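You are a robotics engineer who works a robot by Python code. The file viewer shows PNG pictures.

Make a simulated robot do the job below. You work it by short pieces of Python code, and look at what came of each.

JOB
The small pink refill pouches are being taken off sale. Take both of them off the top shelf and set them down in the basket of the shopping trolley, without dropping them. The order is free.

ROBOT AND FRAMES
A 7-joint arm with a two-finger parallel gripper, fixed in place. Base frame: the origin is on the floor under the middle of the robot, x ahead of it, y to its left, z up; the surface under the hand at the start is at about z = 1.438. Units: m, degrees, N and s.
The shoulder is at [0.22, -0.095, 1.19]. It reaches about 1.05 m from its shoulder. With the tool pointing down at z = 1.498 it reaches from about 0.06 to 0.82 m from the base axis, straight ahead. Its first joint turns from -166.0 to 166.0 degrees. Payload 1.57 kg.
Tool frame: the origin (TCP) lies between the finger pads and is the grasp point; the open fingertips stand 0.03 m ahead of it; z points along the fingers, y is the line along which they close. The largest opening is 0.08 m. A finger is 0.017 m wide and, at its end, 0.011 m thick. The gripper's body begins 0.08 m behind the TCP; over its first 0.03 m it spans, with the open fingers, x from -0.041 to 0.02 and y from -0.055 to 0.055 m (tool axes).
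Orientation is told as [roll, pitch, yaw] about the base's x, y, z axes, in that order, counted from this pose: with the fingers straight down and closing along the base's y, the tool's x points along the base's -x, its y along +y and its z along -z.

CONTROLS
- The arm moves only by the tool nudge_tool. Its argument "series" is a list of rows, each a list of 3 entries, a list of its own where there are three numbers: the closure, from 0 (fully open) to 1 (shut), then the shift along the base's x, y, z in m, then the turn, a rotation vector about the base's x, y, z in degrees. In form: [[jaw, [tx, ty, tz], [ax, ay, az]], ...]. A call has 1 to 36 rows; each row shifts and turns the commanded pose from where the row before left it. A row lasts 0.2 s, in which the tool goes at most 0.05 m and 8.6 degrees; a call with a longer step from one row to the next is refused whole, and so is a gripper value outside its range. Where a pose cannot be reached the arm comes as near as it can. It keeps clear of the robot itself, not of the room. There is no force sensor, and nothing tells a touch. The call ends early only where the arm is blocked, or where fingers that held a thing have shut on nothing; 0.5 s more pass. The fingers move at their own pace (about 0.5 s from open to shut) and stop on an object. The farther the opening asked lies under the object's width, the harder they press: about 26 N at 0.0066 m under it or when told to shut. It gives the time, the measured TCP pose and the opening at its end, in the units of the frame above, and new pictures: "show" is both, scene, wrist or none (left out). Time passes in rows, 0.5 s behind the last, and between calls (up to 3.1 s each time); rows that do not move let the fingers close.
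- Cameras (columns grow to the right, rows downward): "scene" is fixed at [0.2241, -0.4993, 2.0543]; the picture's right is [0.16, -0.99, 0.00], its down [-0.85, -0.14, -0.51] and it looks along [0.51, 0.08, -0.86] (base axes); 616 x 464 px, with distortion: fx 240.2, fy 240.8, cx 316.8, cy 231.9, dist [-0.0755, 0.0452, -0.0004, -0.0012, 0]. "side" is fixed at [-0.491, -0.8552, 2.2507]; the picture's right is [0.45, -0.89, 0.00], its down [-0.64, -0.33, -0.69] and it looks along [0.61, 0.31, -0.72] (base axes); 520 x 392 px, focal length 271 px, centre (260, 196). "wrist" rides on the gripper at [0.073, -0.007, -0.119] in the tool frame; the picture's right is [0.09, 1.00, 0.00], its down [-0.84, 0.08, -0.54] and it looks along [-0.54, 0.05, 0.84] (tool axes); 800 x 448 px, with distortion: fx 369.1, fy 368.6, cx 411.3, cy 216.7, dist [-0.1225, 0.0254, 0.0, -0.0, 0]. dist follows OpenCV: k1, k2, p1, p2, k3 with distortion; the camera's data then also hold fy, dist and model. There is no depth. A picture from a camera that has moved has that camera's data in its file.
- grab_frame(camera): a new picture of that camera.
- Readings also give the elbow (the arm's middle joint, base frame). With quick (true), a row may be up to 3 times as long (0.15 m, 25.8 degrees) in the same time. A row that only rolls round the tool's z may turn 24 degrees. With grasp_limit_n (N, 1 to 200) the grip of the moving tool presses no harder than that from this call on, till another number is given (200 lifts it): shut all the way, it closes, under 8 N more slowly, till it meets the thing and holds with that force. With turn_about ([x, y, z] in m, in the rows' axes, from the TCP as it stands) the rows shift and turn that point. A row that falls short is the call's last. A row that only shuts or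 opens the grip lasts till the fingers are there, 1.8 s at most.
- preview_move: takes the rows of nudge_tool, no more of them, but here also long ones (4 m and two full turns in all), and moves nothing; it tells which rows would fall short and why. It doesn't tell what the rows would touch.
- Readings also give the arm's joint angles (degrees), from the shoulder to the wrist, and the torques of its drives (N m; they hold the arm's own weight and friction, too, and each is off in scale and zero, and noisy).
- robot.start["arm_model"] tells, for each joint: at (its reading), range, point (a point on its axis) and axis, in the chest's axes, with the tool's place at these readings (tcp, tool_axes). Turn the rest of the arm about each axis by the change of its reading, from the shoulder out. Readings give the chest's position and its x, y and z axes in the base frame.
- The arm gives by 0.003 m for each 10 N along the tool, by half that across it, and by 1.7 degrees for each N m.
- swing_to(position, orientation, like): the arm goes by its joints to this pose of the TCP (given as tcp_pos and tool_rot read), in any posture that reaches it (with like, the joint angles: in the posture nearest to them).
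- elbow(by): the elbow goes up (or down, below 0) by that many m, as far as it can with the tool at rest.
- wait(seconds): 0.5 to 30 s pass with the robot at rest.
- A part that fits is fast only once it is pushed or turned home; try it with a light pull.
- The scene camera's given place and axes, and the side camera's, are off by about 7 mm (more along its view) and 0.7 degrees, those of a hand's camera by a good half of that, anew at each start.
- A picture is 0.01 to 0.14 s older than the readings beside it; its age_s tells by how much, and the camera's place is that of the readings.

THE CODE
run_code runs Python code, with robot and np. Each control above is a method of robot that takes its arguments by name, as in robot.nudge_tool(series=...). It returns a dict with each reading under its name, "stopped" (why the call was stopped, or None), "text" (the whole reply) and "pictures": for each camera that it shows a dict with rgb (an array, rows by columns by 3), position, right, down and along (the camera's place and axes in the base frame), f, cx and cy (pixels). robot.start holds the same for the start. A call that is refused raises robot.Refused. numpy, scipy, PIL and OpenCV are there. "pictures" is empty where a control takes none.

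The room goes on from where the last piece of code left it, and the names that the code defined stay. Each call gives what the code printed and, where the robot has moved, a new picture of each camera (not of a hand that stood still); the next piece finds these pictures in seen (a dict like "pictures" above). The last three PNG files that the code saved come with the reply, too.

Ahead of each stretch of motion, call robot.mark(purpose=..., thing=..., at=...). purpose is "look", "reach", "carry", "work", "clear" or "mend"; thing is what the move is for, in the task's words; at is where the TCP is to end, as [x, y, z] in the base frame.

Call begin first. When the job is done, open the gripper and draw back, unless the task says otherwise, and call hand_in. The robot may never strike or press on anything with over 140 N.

Request:
begin()

```text
The code runs in /workdir/runs/start0.
time_s: 0.0
tcp_pos: [0.5185, 0.0078, 1.4507]
tool_rot: [0.0, 0.0, 0.0]
width: 0.0798
joint angles: [-19.9, -14.5, -0.5, 102.3, -37.0, 112.7, -17.4]
joint torques: [0.11, -5.37, -0.12, -9.76, 0.09, 0.13, 0.05]
elbow: [0.1555, -0.1193, 1.6209]
chest position: [0.2203, -0.0009, 1.1896]
chest axes: [[1.0, 0.0, -0.0007], [0.0, 1.0, 0.0005], [0.0007, -0.0005, 1.0]]
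at 0 s; pictures: scene, wrist, side
```

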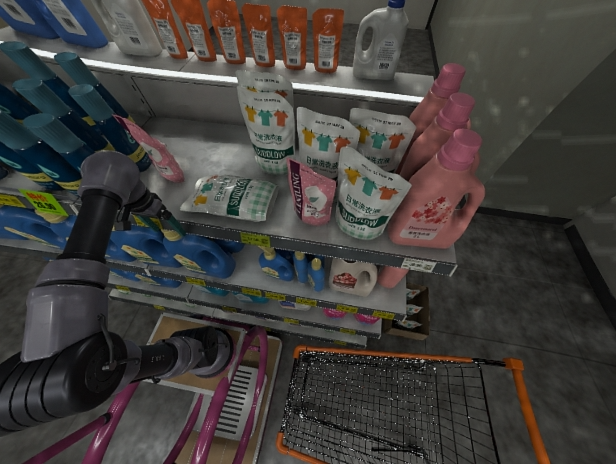

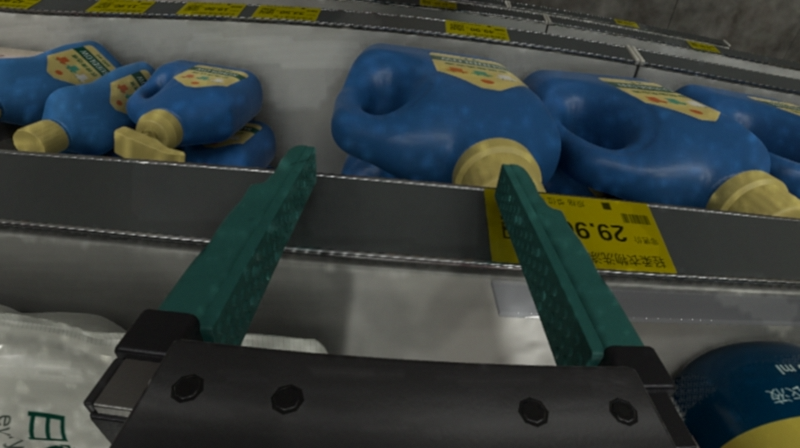

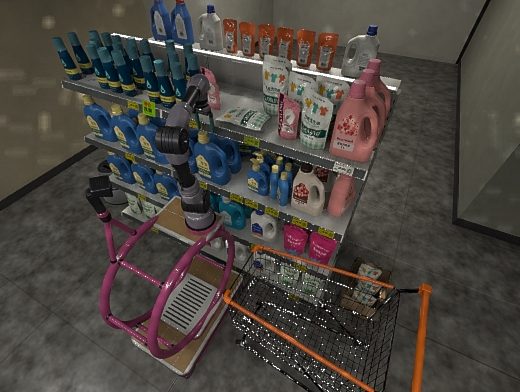

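```python
from PIL import Image
import cv2
S=robot.start
print({k:v for k,v in S.items() if k!='pictures'})
for k,p in S['pictures'].items():
    print(k,{a:b for a,b in p.items() if a!='rgb'})
def crop(p,box,s,name):
    im=Image.fromarray(np.array(p['rgb']).astype(np.uint8)).crop(box)
    im=im.resize((int(im.width*s),int(im.height*s)),Image.BICUBIC); im.save(name)
crop(S['pictures']['scene'],(0,0,616,464),2.5,'a.png')
crop(S['pictures']['side'],(0,0,520,392),3,'b.png')
crop(S['pictures']['scene'],(80,60,420,270),4.5,'c.png')
```

```text
{'stopped': None, 'text': 'time_s: 0.0\ntcp_pos: [0.5185, 0.0078, 1.4507]\ntool_rot: [0.0, 0.0, 0.0]\nwidth: 0.0798\njoint angles: [-19.9, -14.5, -0.5, 102.3, -37.0, 112.7, -17.4]\njoint torques: [0.11, -5.37, -0.12, -9.76, 0.09, 0.13, 0.05]\nelbow: [0.1555, -0.1193, 1.6209]\nchest position: [0.2203, -0.0009, 1.1896]\nchest axes: [[1.0, 0.0, -0.0007], [0.0, 1.0, 0.0005], [0.0007, -0.0005, 1.0]]', 'time_s': 0.0, 'tcp_pos': [0.5185, 0.0078, 1.4507], 'tool_rot': [0.0, 0.0, 0.0], 'width': 0.0798, 'joint angles': [-19.9, -14.5, -0.5, 102.3, -37.0, 112.7, -17.4], 'joint torques': [0.11, -5.37, -0.12, -9.76, 0.09, 0.13, 0.05], 'elbow': [0.1555, -0.1193, 1.6209], 'chest position': [0.2203, -0.0009, 1.1896], 'chest axes': [[1.0, 0.0, -0.0007], [0.0, 1.0, 0.0005], [0.0007, -0.0005, 1.0]], 'arm_model': {'at': [-19.94, -14.51, -0.45, 102.29, -37.04, 112.66, -17.37], 'range': [[-164.0, 164.0], [-84.0, 118.0], [-147.0, 147.0], [2.0, 147.0], [-164.0, 164.0], [-164.0, 164.0], [-172.0, 172.0]], 'point': [[-0.0007, -0.0945, -0.1493], [-0.0008, -0.0944, 0.0007], [-0.0316, -0.1055, 0.1269], [-0.0665, -0.1183, 0.4315], [0.0482, -0.0777, 0.4769], [0.295, 0.0096, 0.4872], [0.2951, 0.0096, 0.4172]], 'axis': [[0.0007, -0.0005, -1.0], [-0.341, 0.9401, -0.0007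], [-0.2363, -0.085, 0.968], [-0.3337, 0.9427, 0.0013], [0.942, 0.3334, 0.0393], [0.2595, 0.8259, -0.5006], [0.0009, -0.0008, -1.0]], 'slides': [False, False, False, False, False, False, False], 'tcp': [0.2953, 0.0095, 0.2622], 'tool_axes': [[-1.0, 0.0006, -0.0009], [0.0006, 1.0, -0.0008], [0.0009, -0.0008, -1.0]]}}
scene {'position': array([ 0.2241, -0.4993,  2.0543]), 'right': array([ 0.1648, -0.9863,  0.    ]), 'down': array([-0.8471, -0.1415, -0.5122]), 'along': array([ 0.5052,  0.0844, -0.8589]), 'f': 240.2, 'cx': 316.8, 'cy': 231.9, 'fy': 240.8, 'dist': array([-0.0755,  0.0452, -0.0004, -0.0012,  0.    ]), 'model': 'radial', 'age_s': 0.034}
wrist {'position': array([4.4310e-01, 9.0000e-04, 1.5697e+00]), 'right': array([-9.130e-02,  9.958e-01,  7.000e-04]), 'down': array([0.8372, 0.0764, 0.5415]), 'along': array([ 0.5393,  0.05  , -0.8407]), 'f': 369.1, 'cx': 411.3, 'cy': 216.7, 'fy': 368.6, 'dist': array([-0.1225,  0.0254,  0.    , -0.    ,  0.    ]), 'model': 'radial', 'age_s': 0.029}
side {'position': array([-0.491 , -0.8552,  2.2507]), 'right': array([ 0.4548, -0.8906,  0.    ]), 'down': array([-0.6446, -0.3292, -0.69  ]), 'along': array([ 0.6145,  0.3138, -0.7238]), 'f': 270.8, 'cx': 260.0, 'cy': 196.0, 'age_s': 0.02}
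at 0 s; pictures: a.png, b.png, c.png
```

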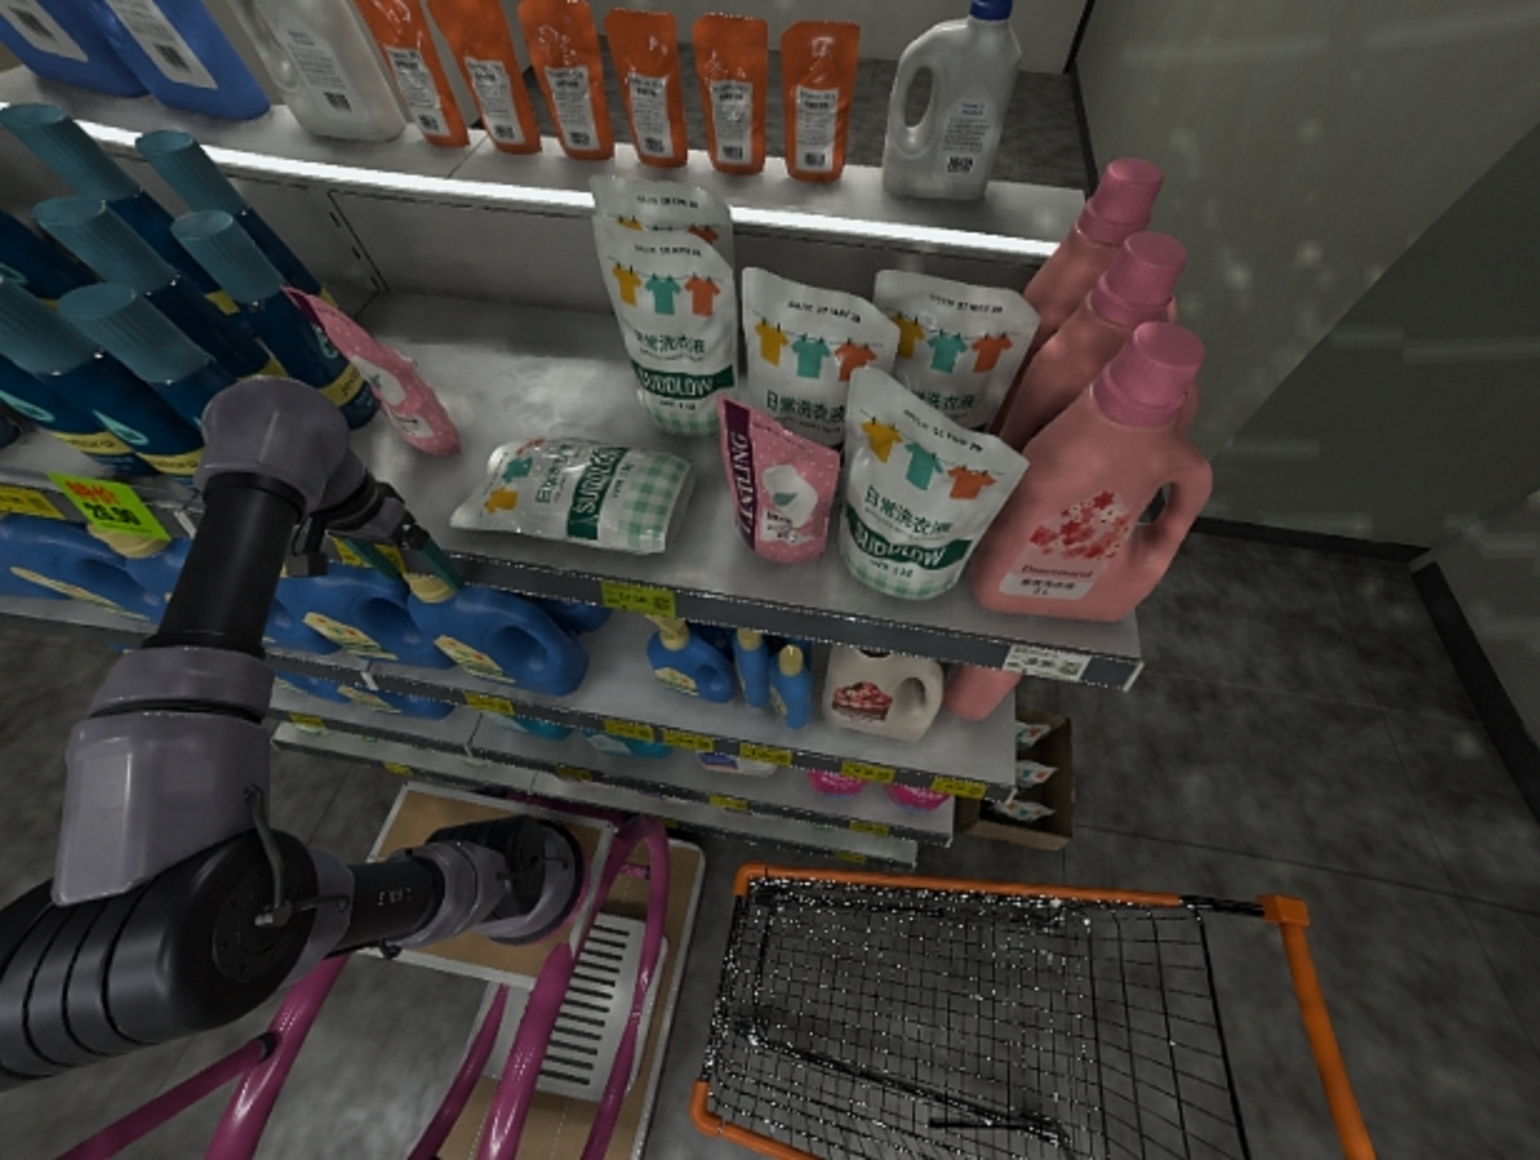

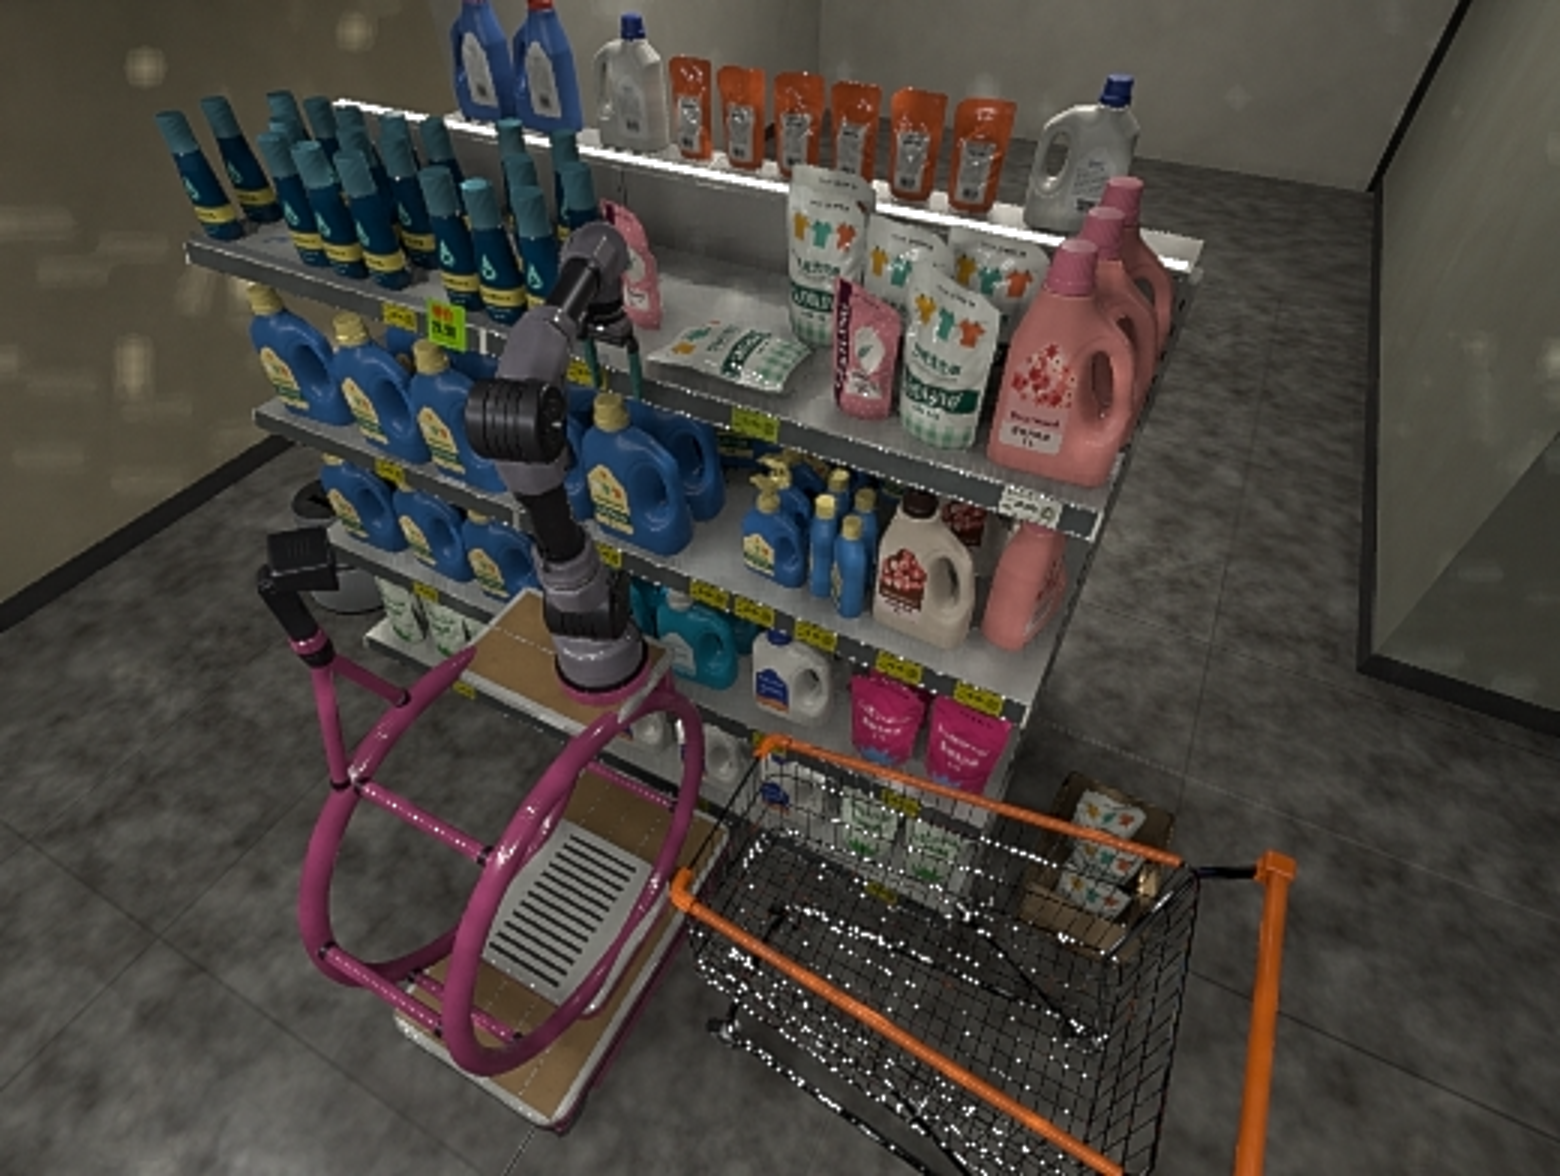

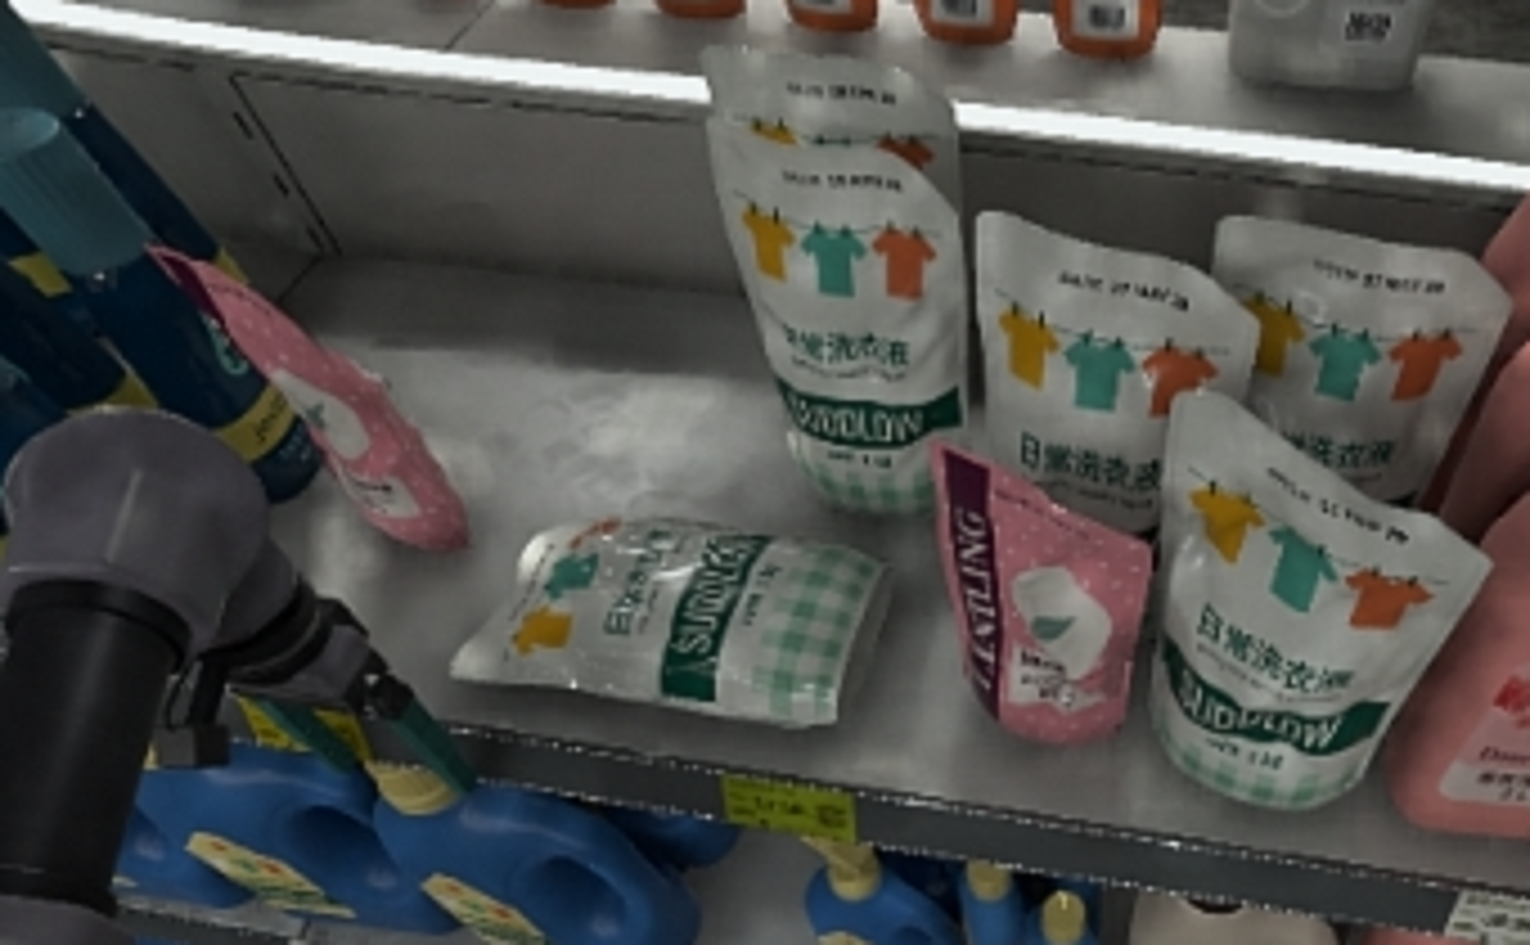

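```python
from scipy.spatial.transform import Rotation as R
def K(p): return np.array([[p['f'],0,p['cx']],[0,p.get('fy',p['f']),p['cy']],[0,0,1.]])
def D(p): return np.array(p.get('dist',np.zeros(5)),float)
def RC(p): return np.array([p['right'],p['down'],p['along']],float)
def ray(p,uv):
    n=cv2.undistortPointsIter(np.array([[uv]],float),K(p),D(p),None,None,(3,100,1e-9))[0,0]
    d=RC(p).T@np.array([n[0],n[1],1]); return np.array(p['position'],float),d/np.linalg.norm(d)
def proj(p,X):
    X=np.atleast_2d(X).astype(float); c=(X-p['position'])@RC(p).T
    return cv2.projectPoints(c,np.zeros(3),np.zeros(3),K(p),D(p))[0][:,0]
def tri(*obs):
    A=np.zeros((3,3));b=np.zeros(3);rs=[]
    for p,uv in obs:
        o,d=ray(p,uv);M=np.eye(3)-np.outer(d,d);A+=M;b+=M@o;rs.append((o,M))
    X=np.linalg.solve(A,b);return X.round(4),[round(float(np.linalg.norm(M@(X-o))),4) for o,M in rs]
def onz(p,uv,z):
    o,d=ray(p,uv);return (o+d*(z-o[2])/d[2]).round(4)
def avg(cam,n=8):
    ps=[]
    for i in range(n):
        r=robot.grab_frame(camera=cam); ps.append(r['pictures'][cam])
    p=dict(ps[-1]);p['rgb']=np.mean([q['rgb'] for q in ps],0);return p
from PIL import ImageDraw
def grid(p,box,s,name,step=10,gam=0.75,pts=None):
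    a=(np.array(p['rgb'],float)/255)**gam*255
    im=Image.fromarray(a.clip(0,255).astype(np.uint8)).crop(box)
    im=im.resize((int(im.width*s),int(im.height*s)),Image.BICUBIC);d=ImageDraw.Draw(im)
    for x in range((box[0]//step+1)*step,box[2],step):
        X=(x-box[0]+.5)*s; d.line([X,0,X,8],fill='yellow'); d.text((X-8,10),str(x),fill='yellow')
        for y in range((box[1]//step+1)*step,box[3],step):
            Y=(y-box[1]+.5)*s; d.ellipse([X-1,Y-1,X+1,Y+1],fill='cyan')
    for y in range((box[1]//step+1)*step,box[3],step):
        Y=(y-box[1]+.5)*s; d.line([0,Y,8,Y],fill='yellow'); d.text((10,Y-5),str(y),fill='yellow')
    if pts is not None:
        for u,v in pts:
            X=(u-box[0]+.5)*s;Y=(v-box[1]+.5)*s; d.ellipse([X-3,Y-3,X+3,Y+3],outline='red')
    im.save(name)
sc0=avg('scene');sd0=avg('side');wr0=avg('wrist',2)
print(robot.grab_frame(camera='scene')['text'])
grid(sc0,(90,90,230,250),7,'a.png')
grid(sd0,(170,45,350,165),8,'b.png')
grid(sc0,(260,120,420,260),8,'c.png')
```

```text
taken
at 0 s; pictures: a.png, b.png, c.png
```

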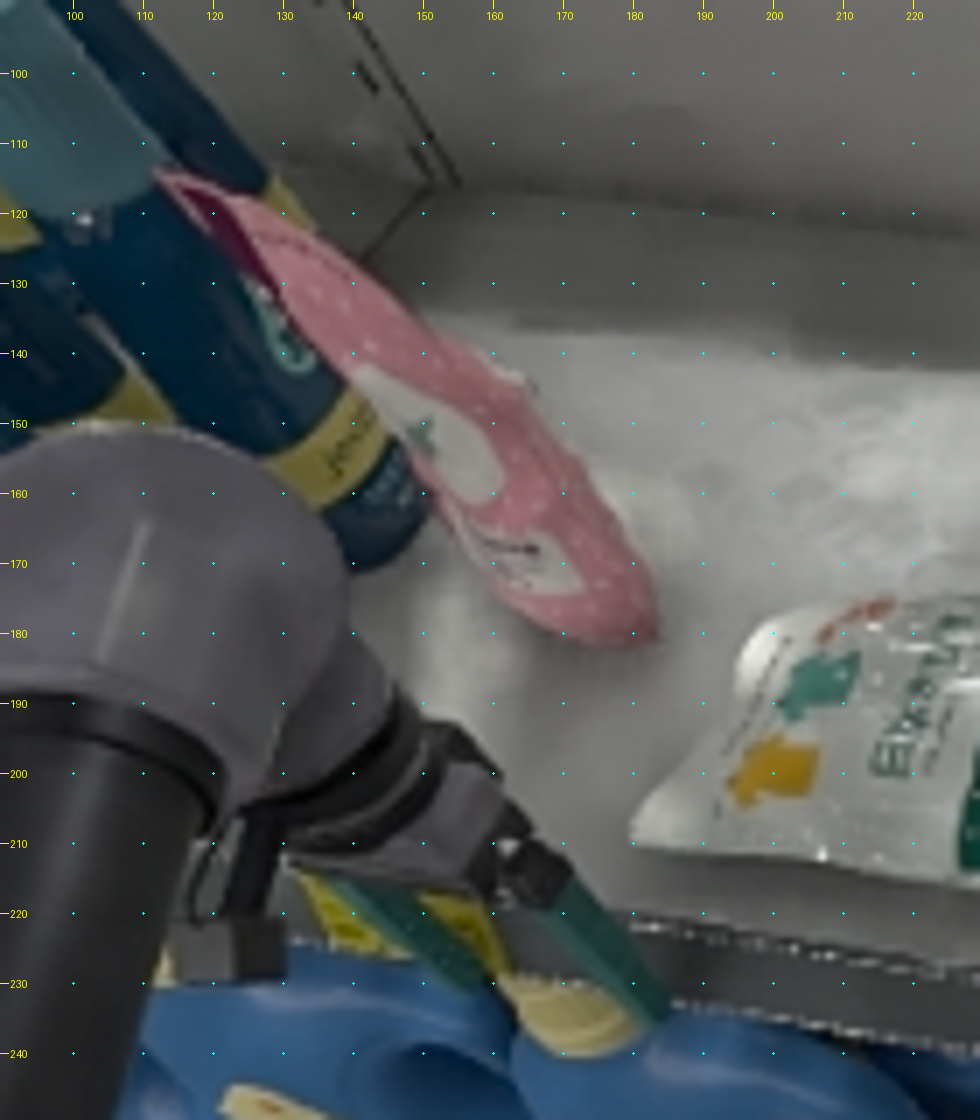

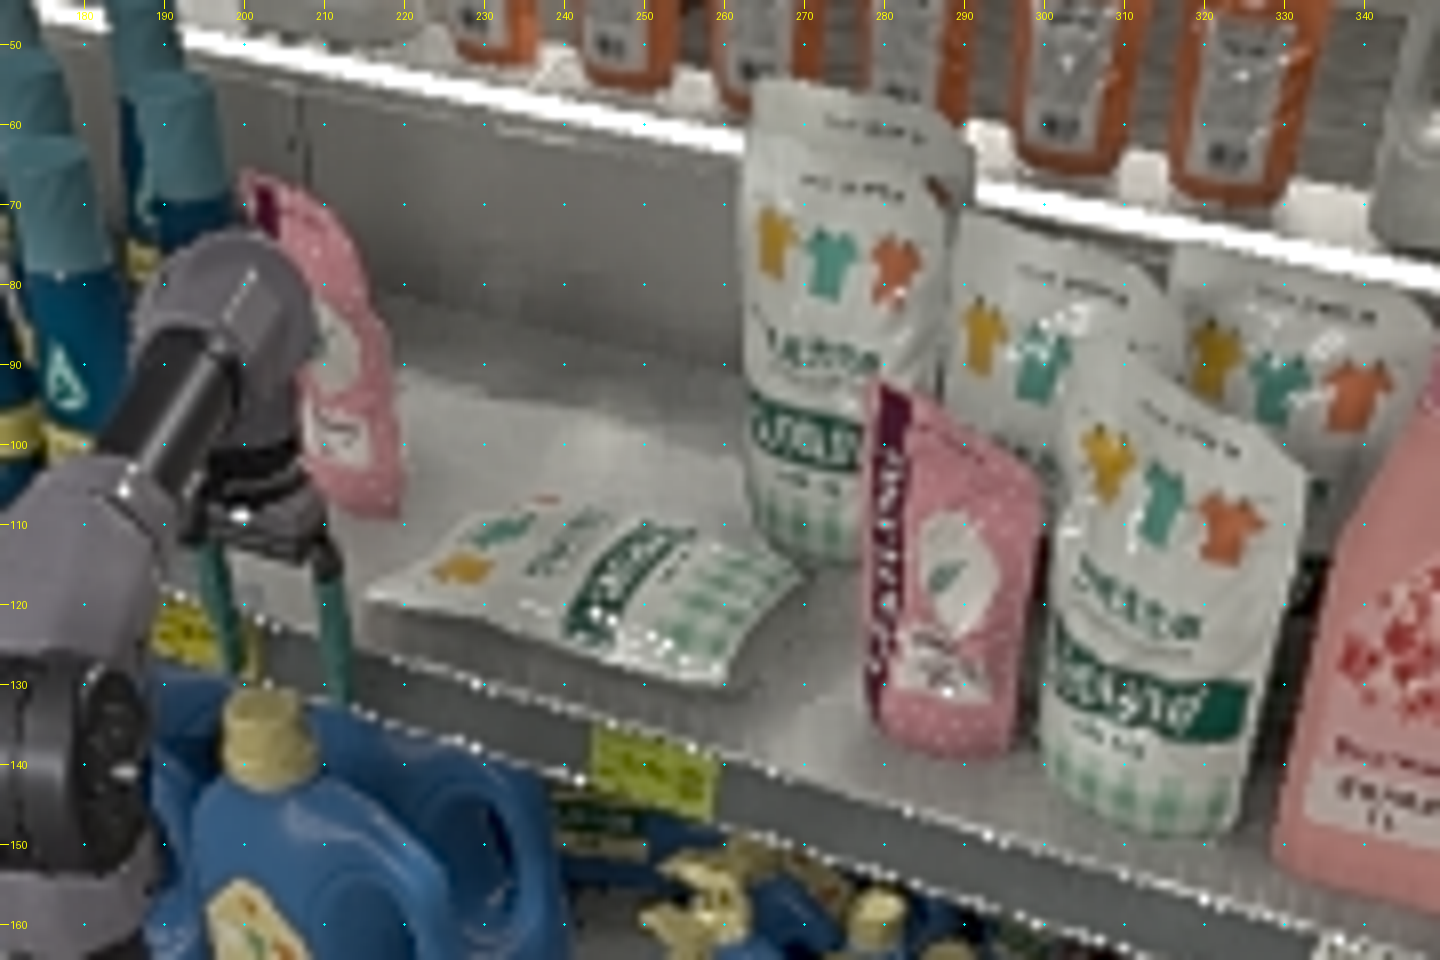

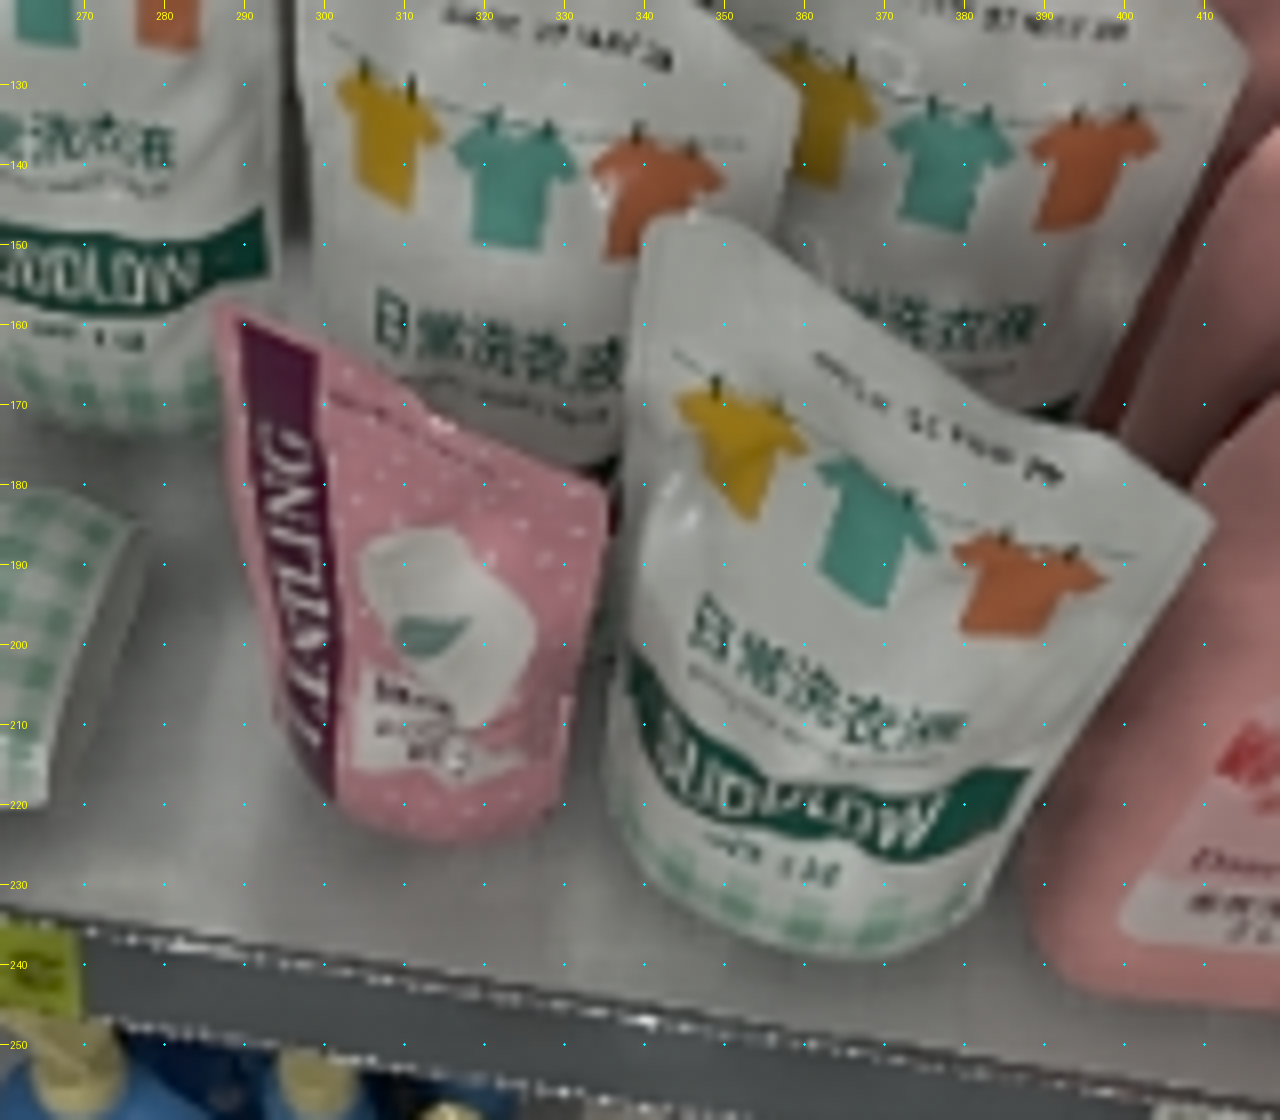

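```python
P={
'A topleft':((286.5,157),(278,90.5)),
'A topright':((335.5,181),(300,104)),
'A leaf':((313,199),(287.5,116)),
'A botright':((329,220),(296,137.5)),
'A botfront':((315,225),(288,139.5)),
'B topleft':((111.5,114),(199.5,66)),
'B botright':((184,180.5),(219.5,109)),
'lying corner':((180,208),(215.5,119)),
'lying corner2':((265,220),(260,130)),
'lying corner3':((277,185),(269.5,116)),
'W1 corner R':((411,185),(333,104)),
'W1 corner L':((341,147),(303,86.5)),
'W1 green':((367.5,186),(314.5,107)),
'W1 yellow':((352,175),(308,102)),
'W1 orange':((386,193),(323,111)),
'W2 green':((323,142.5),(299.8,90)),
'W2 yellow':((308,136),(292.5,86.5)),
'W2 topleft':((298,107),(289,72)),
'W3 green':((377,141),(329.5,93)),
'finger R':((183,235),(212,132)),
'trolley c1':((298,348),(255,248)),
'trolley c2':((280,448),(227,298)),
'handle c':((515,363),(425,287)),
'rim end':((472,360),(393,287)),
'shelf corner':((457,264),(368,171)),
'teal cap':((81,90),(192,55)),
}
for k,(a,b) in P.items(): print(k,tri((sc0,a),(sd0,b)),onz(sc0,a,1.438))
print(proj(sc0,[[0.5185,0.0078-.045,1.4207],[0.5185,0.0078+.045,1.4207]]),proj(sd0,[[0.5185,0.0078-.045,1.4207],[0.5185,0.0078+.045,1.4207]]),proj(wr0,[[0.5185,0.0078-.04,1.4207],[0.5185,0.0078+.04,1.4207]]))
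grid(sc0,(260,330,560,464),5,'a.png',step=20)
grid(sd0,(210,230,440,392),6.5,'b.png',step=20)
```

```text
A topleft (array([ 0.634 , -0.3673,  1.6766]), [0.0067, 0.0067]) [ 0.8857 -0.2752  1.438 ]
A topright (array([ 0.6129, -0.486 ,  1.6448]), [0.0093, 0.0093]) [ 0.7973 -0.4687  1.438 ]
A leaf (array([ 0.6033, -0.4342,  1.5777]), [0.0086, 0.0086]) [ 0.7073 -0.406   1.438 ]
A botright (array([ 0.6317, -0.4778,  1.4522]), [0.01, 0.01]) [ 0.6348 -0.4688  1.438 ]
A botfront (array([ 0.6161, -0.4392,  1.4383]), [0.0116, 0.0116]) [ 0.6097 -0.4293  1.438 ]
B topleft (array([0.7046, 0.1222, 1.6835]), [0.0041, 0.0041]) [1.0305 0.5473 1.438 ]
B botright (array([0.6939, 0.0212, 1.4641]), [0.0074, 0.0074]) [0.7161 0.0542 1.438 ]
lying corner (array([ 0.5806, -0.0259,  1.4719]), [0.0086, 0.0086]) [0.6022 0.0131 1.438 ]
lying corner2 (array([ 0.5824, -0.2966,  1.4758]), [0.0093, 0.0093]) [ 0.6023 -0.274   1.438 ]
lying corner3 (array([ 0.7012, -0.2991,  1.4942]), [0.0041, 0.0041]) [ 0.7468 -0.275   1.438 ]
W1 corner R (array([ 0.5864, -0.6404,  1.6917]), [0.0084, 0.0084]) [ 0.8243 -0.7272  1.438 ]
W1 corner L (array([ 0.6434, -0.4853,  1.7143]), [0.0049, 0.0049]) [ 0.9742 -0.4681  1.438 ]
W1 green (array([ 0.6057, -0.558 ,  1.6501]), [0.0086, 0.0086]) [ 0.7934 -0.5787  1.438 ]
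W1 yellow (array([ 0.6266, -0.5199,  1.6559]), [0.0077, 0.0077]) [ 0.8351 -0.5222  1.438 ]
W1 orange (array([ 0.5971, -0.6008,  1.6453]), [0.0087, 0.0087]) [ 0.7733 -0.6417  1.438 ]
W2 green (array([ 0.7374, -0.4371,  1.6477]), [0.0087, 0.0087]) [ 0.9883 -0.3962  1.438 ]
W2 yellow (array([ 0.7472, -0.3952,  1.6536]), [0.0075, 0.0075]) [ 1.0173 -0.3315  1.438 ]
W2 topleft (array([ 0.7854, -0.3604,  1.7052]), [0.0034, 0.0034]) [ 1.2074 -0.2509  1.438 ]
W3 green (array([ 0.7776, -0.5755,  1.6429]), [0.0093, 0.0093]) [ 1.0344 -0.6039  1.438 ]
finger R (array([ 0.5117, -0.046 ,  1.4331]), [0.0061, 0.0061]) [ 0.5093 -0.0424  1.438 ]
trolley c1 (array([ 0.3127, -0.4021,  0.8188]), [0.0072, 0.0072]) [ 0.2668 -0.4475  1.438 ]
trolley c2 (array([-0.0459, -0.416 ,  0.8511]), [0.0153, 0.0153]) [ 0.0826 -0.4493  1.438 ]
handle c (array([ 0.3884, -1.2913,  0.9893]), [0.0135, 0.0135]) [ 0.3149 -0.9491  1.438 ]
rim end (array([ 0.3825, -1.1776,  0.8922]), [0.0123, 0.0123]) [ 0.3046 -0.8524  1.438 ]
shelf corner (array([ 0.56  , -0.8622,  1.4299]), [0.0101, 0.0101]) [ 0.5479 -0.8476  1.438 ]
teal cap (array([0.7203, 0.1734, 1.7268]), [0.0045, 0.0045]) [1.1706 0.7864 1.438 ]
[[185.4305896  235.02309444]
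 [159.30079257 230.9093419 ]] [[210.63483147 132.35632578]
 [197.14795671 128.22236417]] [[322.34107076 172.0299248 ]
 [497.75347387 186.31854564]]
at 0 s; pictures: a.png, b.png
```

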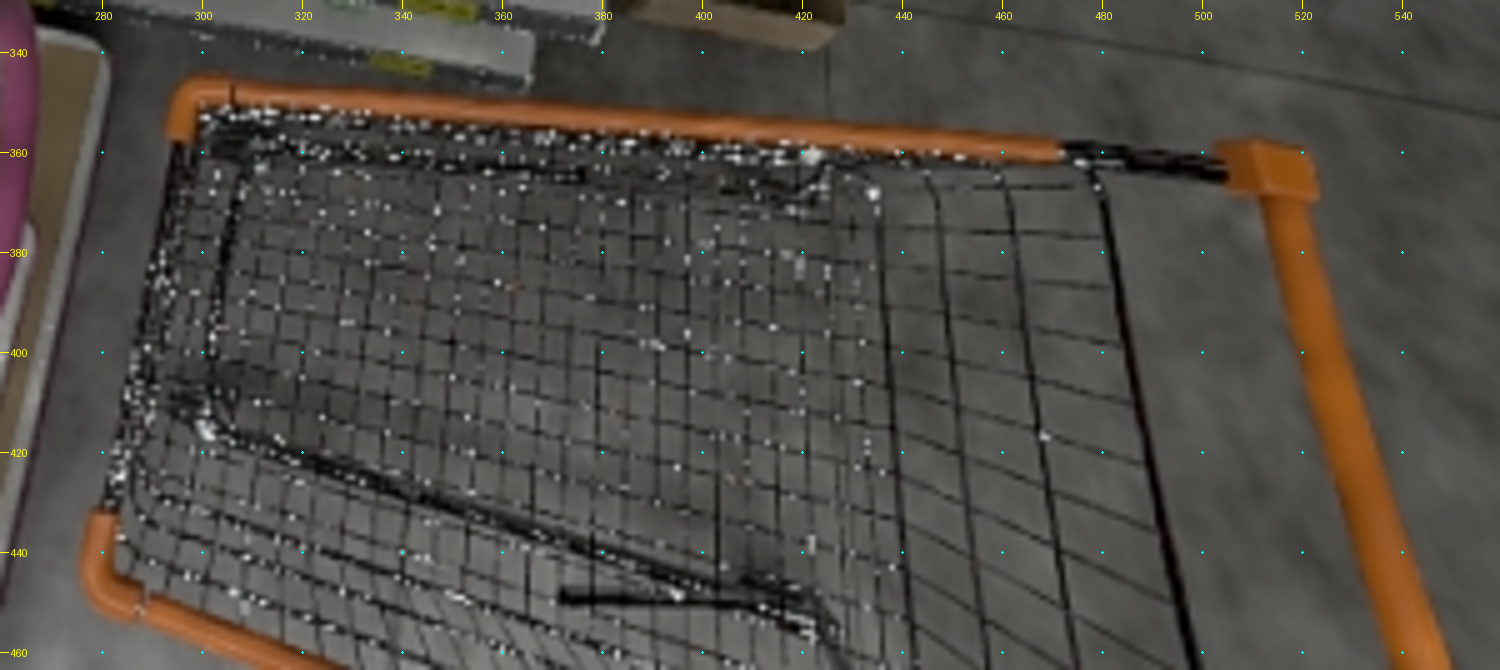

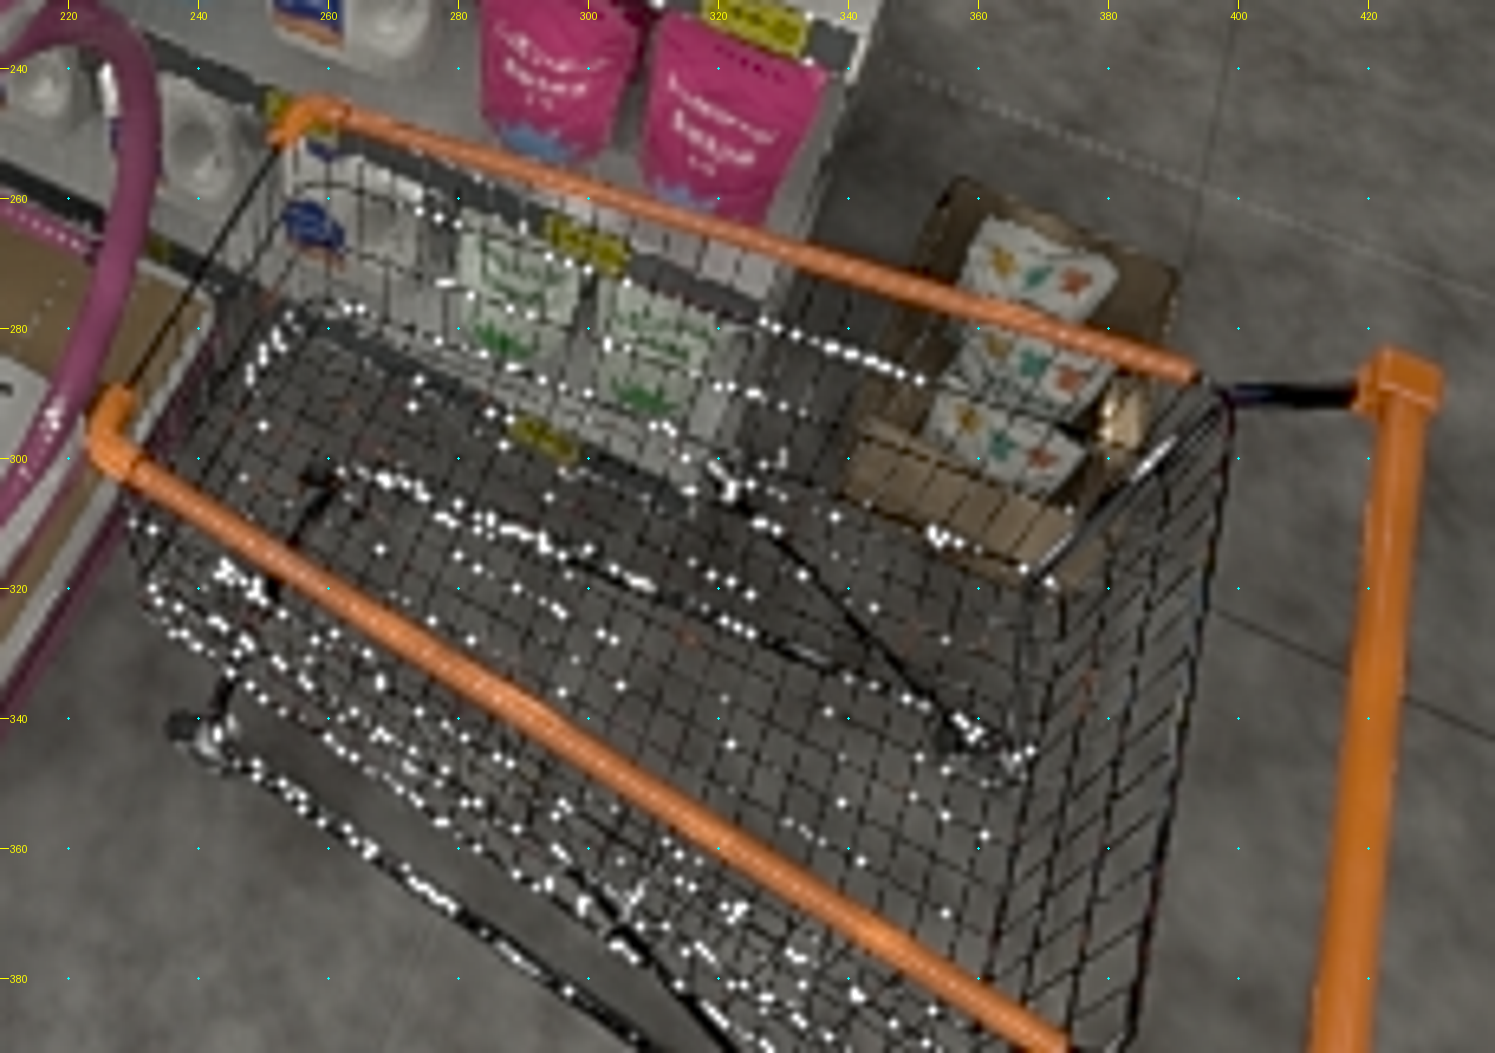

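```python
from scipy.optimize import least_squares
def adj(p,v):
    q=dict(p);Rm=R.from_rotvec(v[3:]).as_matrix()
    q['position']=np.array(p['position'])+v[:3]
    for k in('right','down','along'): q[k]=Rm@np.array(p[k])
    return q
use=['A topleft','A topright','A leaf','B topleft','B botright','lying corner','lying corner2','W1 corner R','W1 green','W1 yellow','W1 orange','W2 green','W2 yellow','W3 green','teal cap','shelf corner']
P['trolley c1']=((297.5,348),(256.5,247));P['trolley c2']=((280,447.5),(226,298.5));P['rim end']=((471.5,360),(393,286.5));P['handle c']=((514,363),(425,288.5))
P['c1end']=((295.5,357.5),(253,251.5));P['c2end']=((280,432),(228,290))
use+=['trolley c1','trolley c2','rim end','handle c','c1end','c2end']
X0=np.array([tri((sc0,P[k][0]),(sd0,P[k][1]))[0] for k in use])
known=[([0.5185,0.0078-.046,1.4227],(183,234.5),(211.7,132)),([0.5185,0.0078+.046,1.4227],(157,230.5),(198.7,128))]
def res(v):
    a=adj(sc0,v[:6]);b=adj(sd0,v[6:12]);X=v[12:].reshape(-1,3)
    r=[v[:3]/.006,v[3:6]/np.radians(.5),v[6:9]/.006,v[9:12]/np.radians(.5)]
    r.append((proj(a,X)-[P[k][0] for k in use]).ravel()/.7);r.append((proj(b,X)-[P[k][1] for k in use]).ravel()/.7)
    for Xk,u,w in known: r+= [(proj(a,Xk)[0]-u)/1.,(proj(b,Xk)[0]-w)/1.]
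    return np.concatenate(r)
o=least_squares(res,np.r_[np.zeros(12),X0.ravel()]);print(o.cost,o.x[:12].round(4))
vs,vd=o.x[:6],o.x[6:12];sc=adj(sc0,vs);sd=adj(sd0,vd)
for k,(a,b) in P.items(): print(k,tri((sc,a),(sd,b)),onz(sc,a,1.438))
for uv in[(180,221),(270,235.5),(340,246.5),(400,255.5)]: print(onz(sc,uv,1.438))
for uv in[(190,118),(240,133),(293,148.5),(330,160)]: print(onz(sd,uv,1.438))
for uv in[(0,222),(200,241),(400,258),(790,285)]: print(onz(wr0,uv,1.438))
AM=S['arm_model'];CP=np.array(S['chest position']);CA=np.array(S['chest axes']).T
def fk(q):
    Rm=np.eye(3);t=np.zeros(3);pts=[]
    for i in range(7):
        p=np.array(AM['point'][i]);a=np.array(AM['axis'][i]);a=a/np.linalg.norm(a)
        pts.append(CP+CA@(Rm@p+t))
        Ri=R.from_rotvec(a*np.radians(q[i]-AM['at'][i])).as_matrix()
        t=t+Rm@(p-Ri@p);Rm=Rm@Ri
    return CP+CA@(Rm@np.array(AM['tcp'])+t),CA@Rm@np.array(AM['tool_axes']).T,np.array(pts)
print(fk(S['joint angles']))
```

```text
3.5372642801086474 [ 0.0006 -0.0039  0.0039 -0.0066 -0.0003  0.0003 -0.0003  0.0023 -0.0024
  0.0062  0.0027  0.0026]
A topleft (array([ 0.6329, -0.3661,  1.6765]), [0.0012, 0.0012]) [ 0.8893 -0.282   1.438 ]
A topright (array([ 0.6061, -0.4862,  1.6492]), [0.001, 0.001]) [ 0.8018 -0.4763  1.438 ]
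A leaf (array([ 0.5997, -0.4339,  1.5797]), [0.0, 0.0]) [ 0.7108 -0.4134  1.438 ]
A botright (array([ 0.6264, -0.4777,  1.4561]), [0.0005, 0.0005]) [ 0.6381 -0.4765  1.438 ]
A botfront (array([ 0.6127, -0.4389,  1.4402]), [0.0022, 0.0022]) [ 0.6127 -0.4368  1.438 ]
B topleft (array([0.7362, 0.1585, 1.6631]), [0.0002, 0.0002]) [1.0274 0.535  1.438 ]
B botright (array([0.7099, 0.0391, 1.4471]), [0.0004, 0.0004]) [0.7171 0.0467 1.438 ]
lying corner (array([ 0.5909, -0.0121,  1.4581]), [0.001, 0.001]) [0.6032 0.0057 1.438 ]
lying corner2 (array([ 0.5842, -0.2936,  1.4717]), [0.0006, 0.0006]) [ 0.6046 -0.281   1.438 ]
lying corner3 (array([ 0.7001, -0.2976,  1.4935]), [0.0048, 0.0048]) [ 0.7497 -0.2819  1.438 ]
W1 corner R (array([ 0.576 , -0.6389,  1.699 ]), [0.0004, 0.0004]) [ 0.8307 -0.7371  1.438 ]
W1 corner L (array([ 0.631 , -0.4864,  1.7218]), [0.0028, 0.0028]) [ 0.9798 -0.4757  1.438 ]
W1 green (array([ 0.5966, -0.5578,  1.6566]), [0.0003, 0.0003]) [ 0.7985 -0.5872  1.438 ]
W1 yellow (array([ 0.6172, -0.5201,  1.6622]), [0.0005, 0.0005]) [ 0.8401 -0.5302  1.438 ]
W1 orange (array([ 0.5877, -0.6001,  1.6522]), [0.0004, 0.0004]) [ 0.7787 -0.6508  1.438 ]
W2 green (array([ 0.7251, -0.4386,  1.6548]), [0.0005, 0.0005]) [ 0.9934 -0.4034  1.438 ]
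W2 yellow (array([ 0.7361, -0.3969,  1.6598]), [0.0007, 0.0007]) [ 1.022  -0.3385  1.438 ]
W2 topleft (array([ 0.7656, -0.365 ,  1.715 ]), [0.0043, 0.0043]) [ 1.2122 -0.2575  1.438 ]
W3 green (array([ 0.7592, -0.5752,  1.6537]), [0.0011, 0.0011]) [ 1.0417 -0.6125  1.438 ]
finger R (array([ 0.5174, -0.036 ,  1.4224]), [0.0019, 0.0019]) [ 0.5104 -0.0496  1.438 ]
trolley c1 (array([ 0.3093, -0.4066,  0.8373]), [0.0001, 0.0001]) [ 0.2677 -0.4541  1.438 ]
trolley c2 (array([-0.0506, -0.4138,  0.8484]), [0.001, 0.001]) [ 0.0833 -0.4569  1.438 ]
handle c (array([ 0.3823, -1.2882,  0.9919]), [0.0003, 0.0003]) [ 0.3165 -0.9599  1.438 ]
rim end (array([ 0.3755, -1.1687,  0.9106]), [0.0001, 0.0001]) [ 0.3062 -0.8628  1.438 ]
shelf corner (array([ 0.5516, -0.8586,  1.4389]), [0.0, 0.0]) [ 0.5521 -0.8591  1.438 ]
teal cap (array([0.7544, 0.214 , 1.7075]), [0.0011, 0.0011]) [1.1645 0.7698 1.438 ]
c1end (array([ 0.2679, -0.4056,  0.8448]), [0.0006, 0.0006]) [ 0.2469 -0.4536  1.438 ]
c2end (array([-0.0059, -0.4007,  0.8492]), [0.0009, 0.0009]) [ 0.1066 -0.451   1.438 ]
[ 0.5561 -0.0174  1.438 ]
[ 0.5537 -0.3109  1.438 ]
[ 0.5523 -0.5209  1.438 ]
[ 0.5522 -0.6951  1.438 ]
[0.5618 0.1448 1.438 ]
[ 0.5579 -0.1879  1.438 ]
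[ 0.5574 -0.4918  1.438 ]
[ 0.5521 -0.6823  1.438 ]
[ 0.5492 -0.1935  1.438 ]
[ 0.5498 -0.0874  1.438 ]
[0.5505 0.0056 1.438 ]
[0.5537 0.2242 1.438 ]
(array([0.51579584, 0.00815266, 1.45147561]), array([[-9.99998433e-01,  1.94081519e-03, -1.01182911e-03],
       [ 1.94125073e-03,  9.99998545e-01,  6.27820399e-04],
       [ 1.01352592e-03,  6.25315424e-04, -1.00000039e+00]]), array([[ 0.21949549, -0.09532535,  1.04025324],
       [ 0.21950051, -0.09530035,  1.19025336],
       [ 0.18880178, -0.10643451,  1.31647507],
       [ 0.1541677 , -0.11937784,  1.62109948],
       [ 0.2689802 , -0.07898158,  1.66639678],
       [ 0.51592586,  0.00793155,  1.67647577],
       [ 0.51589214,  0.00803143,  1.60647575]]))
at 0 s; pictures: none, as the robot has not moved
```

```python
from scipy.interpolate import CubicSpline, PchipInterpolator
from scipy.spatial.transform import Slerp, RotationSpline
R0=R.from_matrix(np.diag([-1.,1,-1]))
def rot_of(rpy): return R.from_euler('xyz',rpy,degrees=True)*R0
def rpy_of(r): return (r*R0.inv()).as_euler('xyz',degrees=True)
def ori(az,t,lean=0):
    # az: heading of the tool's x (camera side); t: fingers tilted from straight down toward that heading
    return R.from_euler('z',az,degrees=True)*R.from_euler('x',lean,degrees=True)*R.from_euler('y',-t,degrees=True)*R.from_matrix(np.diag([1.,-1,-1]))
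print(rpy_of(ori(180,0)),ori(68,50).as_matrix().round(3))
cmd=dict(p=np.array(S['tcp_pos']),r=rot_of(S['tool_rot']))
def plan(W,jaw,v=0.04,w=7.5,ramp=3):
    # W rows: x,y,z,az,t,lean ; first row = present command
    W=np.array(W,float)
    d=[max(np.linalg.norm(b[:3]-a[:3])/v,np.linalg.norm(b[3:]-a[3:])/w,1e-3) for a,b in zip(W,W[1:])]
    s=np.r_[0,np.cumsum(d)];f=PchipInterpolator(s,W);ss=np.linspace(0,s[-1],400);Q=f(ss)
    Rs=[ori(*q[3:]) for q in Q]
    c=np.r_[0,np.cumsum([max(np.linalg.norm(Q[i+1,:3]-Q[i,:3])/v,np.degrees((Rs[i+1]*Rs[i].inv()).magnitude())/w,1e-9) for i in range(399)])]
    n=1
    while True:
        sp=np.array([min(1,(i+1)/(ramp+1),(n-i)/(ramp+1)) for i in range(n)])
        if sp.sum()>=c[-1]:break
        n+=1
    T=f(np.interp(np.cumsum(sp)/sp.sum()*c[-1],c,ss))
    rows=[];p=cmd['p'];r=cmd['r'];J=np.linspace(jaw[0],jaw[1],n) if np.ndim(jaw) else [jaw]*n
    for q,j in zip(T,J):
        r2=ori(*q[3:]);rows.append([float(j),(q[:3]-p).round(5).tolist(),np.degrees((r2*r.inv()).as_rotvec()).round(3).tolist()]);p=q[:3];r=r2
    return rows,T
def go(rows,**k):
    global last
    last=robot.nudge_tool(series=rows,**k)
    for j,t,a in rows:
        cmd['p']=cmd['p']+t;cmd['r']=R.from_rotvec(np.radians(a))*cmd['r']
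    print(last['text']);print('cmd',cmd['p'].round(4),rpy_of(cmd['r']).round(1));return last
for uv in[(82,90),(39,121),(28,84),(66,57)]: print('cap',onz(sc,uv,1.71))
for uv in[(238,87),(275,93),(293,107),(237,71)]: print('W4',onz(sc,uv,1.72))
for uv in[(111.5,114),(124,117.5),(135,123)]: print('Btop',onz(sc,uv,1.67))
for uv in[(199.5,66),(205,67),(210,70)]: print('Btop sd',onz(sd,uv,1.67))
gB=np.array([.712,.092,1.63]);zt=ori(68,50).as_matrix()[:,2];pre=gB-.135*zt;print(pre)
W=[[*cmd['p'],180,0,0],[.515,.005,1.53,165,5,0],[.57,-.01,1.66,112,30,0],[*pre,68,50,0]]
rows,T=plan(W,0.);print(len(rows));print(T.round(3))
print(robot.preview_move(series=rows))
```

```text
[ 0.0000000e+00  0.0000000e+00 -7.0167093e-15] [[ 0.241  0.927  0.287]
 [ 0.596 -0.375  0.71 ]
 [ 0.766  0.    -0.643]]
cap [0.753  0.2094 1.71  ]
cap [0.6142 0.2092 1.71  ]
cap [0.7394 0.3327 1.71  ]
cap [0.8924 0.3508 1.71  ]
W4 [ 0.8272 -0.1937  1.72  ]
W4 [ 0.8146 -0.298   1.72  ]
W4 [ 0.7611 -0.3573  1.72  ]
W4 [ 0.908 -0.162  1.72 ]
Btop [0.7271 0.1466 1.67  ]
Btop [0.7193 0.1055 1.67  ]
Btop [0.7027 0.0636 1.67  ]
Btop sd [0.7222 0.147  1.67  ]
Btop sd [0.724  0.1119 1.67  ]
Btop sd [0.7023 0.0643 1.67  ]
[ 0.67325968 -0.00388565  1.71677633]
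20
[[ 5.18000e-01  8.00000e-03  1.46000e+00  1.78368e+02  5.01000e-01
   0.00000e+00]
 [ 5.17000e-01  7.00000e-03  1.48000e+00  1.75112e+02  1.51900e+00
   0.00000e+00]
 [ 5.15000e-01  6.00000e-03  1.50800e+00  1.70014e+02  3.19600e+00
   0.00000e+00]
 [ 5.15000e-01  5.00000e-03  1.53600e+00  1.63213e+02  5.68900e+00
   0.00000e+00]
 [ 5.17000e-01  3.00000e-03  1.55800e+00  1.56517e+02  8.45100e+00
   0.00000e+00]
 [ 5.21000e-01  0.00000e+00  1.57800e+00  1.49908e+02  1.14170e+01
   0.00000e+00]
 [ 5.27000e-01 -2.00000e-03  1.59600e+00  1.43367e+02  1.45310e+01
   0.00000e+00]
 [ 5.35000e-01 -5.00000e-03  1.61200e+00  1.36873e+02  1.77400e+01
   0.00000e+00]
 [ 5.43000e-01 -7.00000e-03  1.62600e+00  1.30400e+02  2.09930e+01
   0.00000e+00]
 [ 5.52000e-01 -9.00000e-03  1.63900e+00  1.23925e+02  2.42420e+01
   0.00000e+00]
 [ 5.62000e-01 -1.00000e-02  1.65100e+00  1.17422e+02  2.74340e+01
   0.00000e+00]
 [ 5.72000e-01 -1.00000e-02  1.66200e+00  1.10870e+02  3.05230e+01
   0.00000e+00]
 [ 5.83000e-01 -1.00000e-02  1.67300e+00  1.04291e+02  3.35560e+01
   0.00000e+00]
 [ 5.96000e-01 -1.00000e-02  1.68300e+00  9.77060e+01  3.65750e+01
   0.00000e+00]
 [ 6.11000e-01 -9.00000e-03  1.69200e+00  9.11150e+01  3.95800e+01
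   0.00000e+00]
 [ 6.27000e-01 -8.00000e-03  1.70000e+00  8.45180e+01  4.25730e+01
   0.00000e+00]
 [ 6.45000e-01 -7.00000e-03  1.70800e+00  7.79150e+01  4.55530e+01
   0.00000e+00]
 [ 6.59000e-01 -5.00000e-03  1.71300e+00  7.29590e+01  4.77800e+01
   0.00000e+00]
 [ 6.68000e-01 -4.00000e-03  1.71500e+00  6.96530e+01  4.92610e+01
   0.00000e+00]
 [ 6.73000e-01 -4.00000e-03  1.71700e+00  6.80000e+01  5.00000e+01
   0.00000e+00]]
{'stopped': None, 'text': 'would fall short: row 7, 8, 9, 10, 11 (row 7: joint 6 at its end (1 is at the shoulder); short by 0.018 m and 7.0 degrees; another posture of the arm reaches the last pose)', 'would fall short': 'row 7, 8, 9, 10, 11 (row 7: joint 6 at its end (1 is at the shoulder); short by 0.018 m and 7.0 degrees; another posture of the arm reaches the last pose)', 'pictures': {}}
at 0 s; pictures: scene, wrist, side
```

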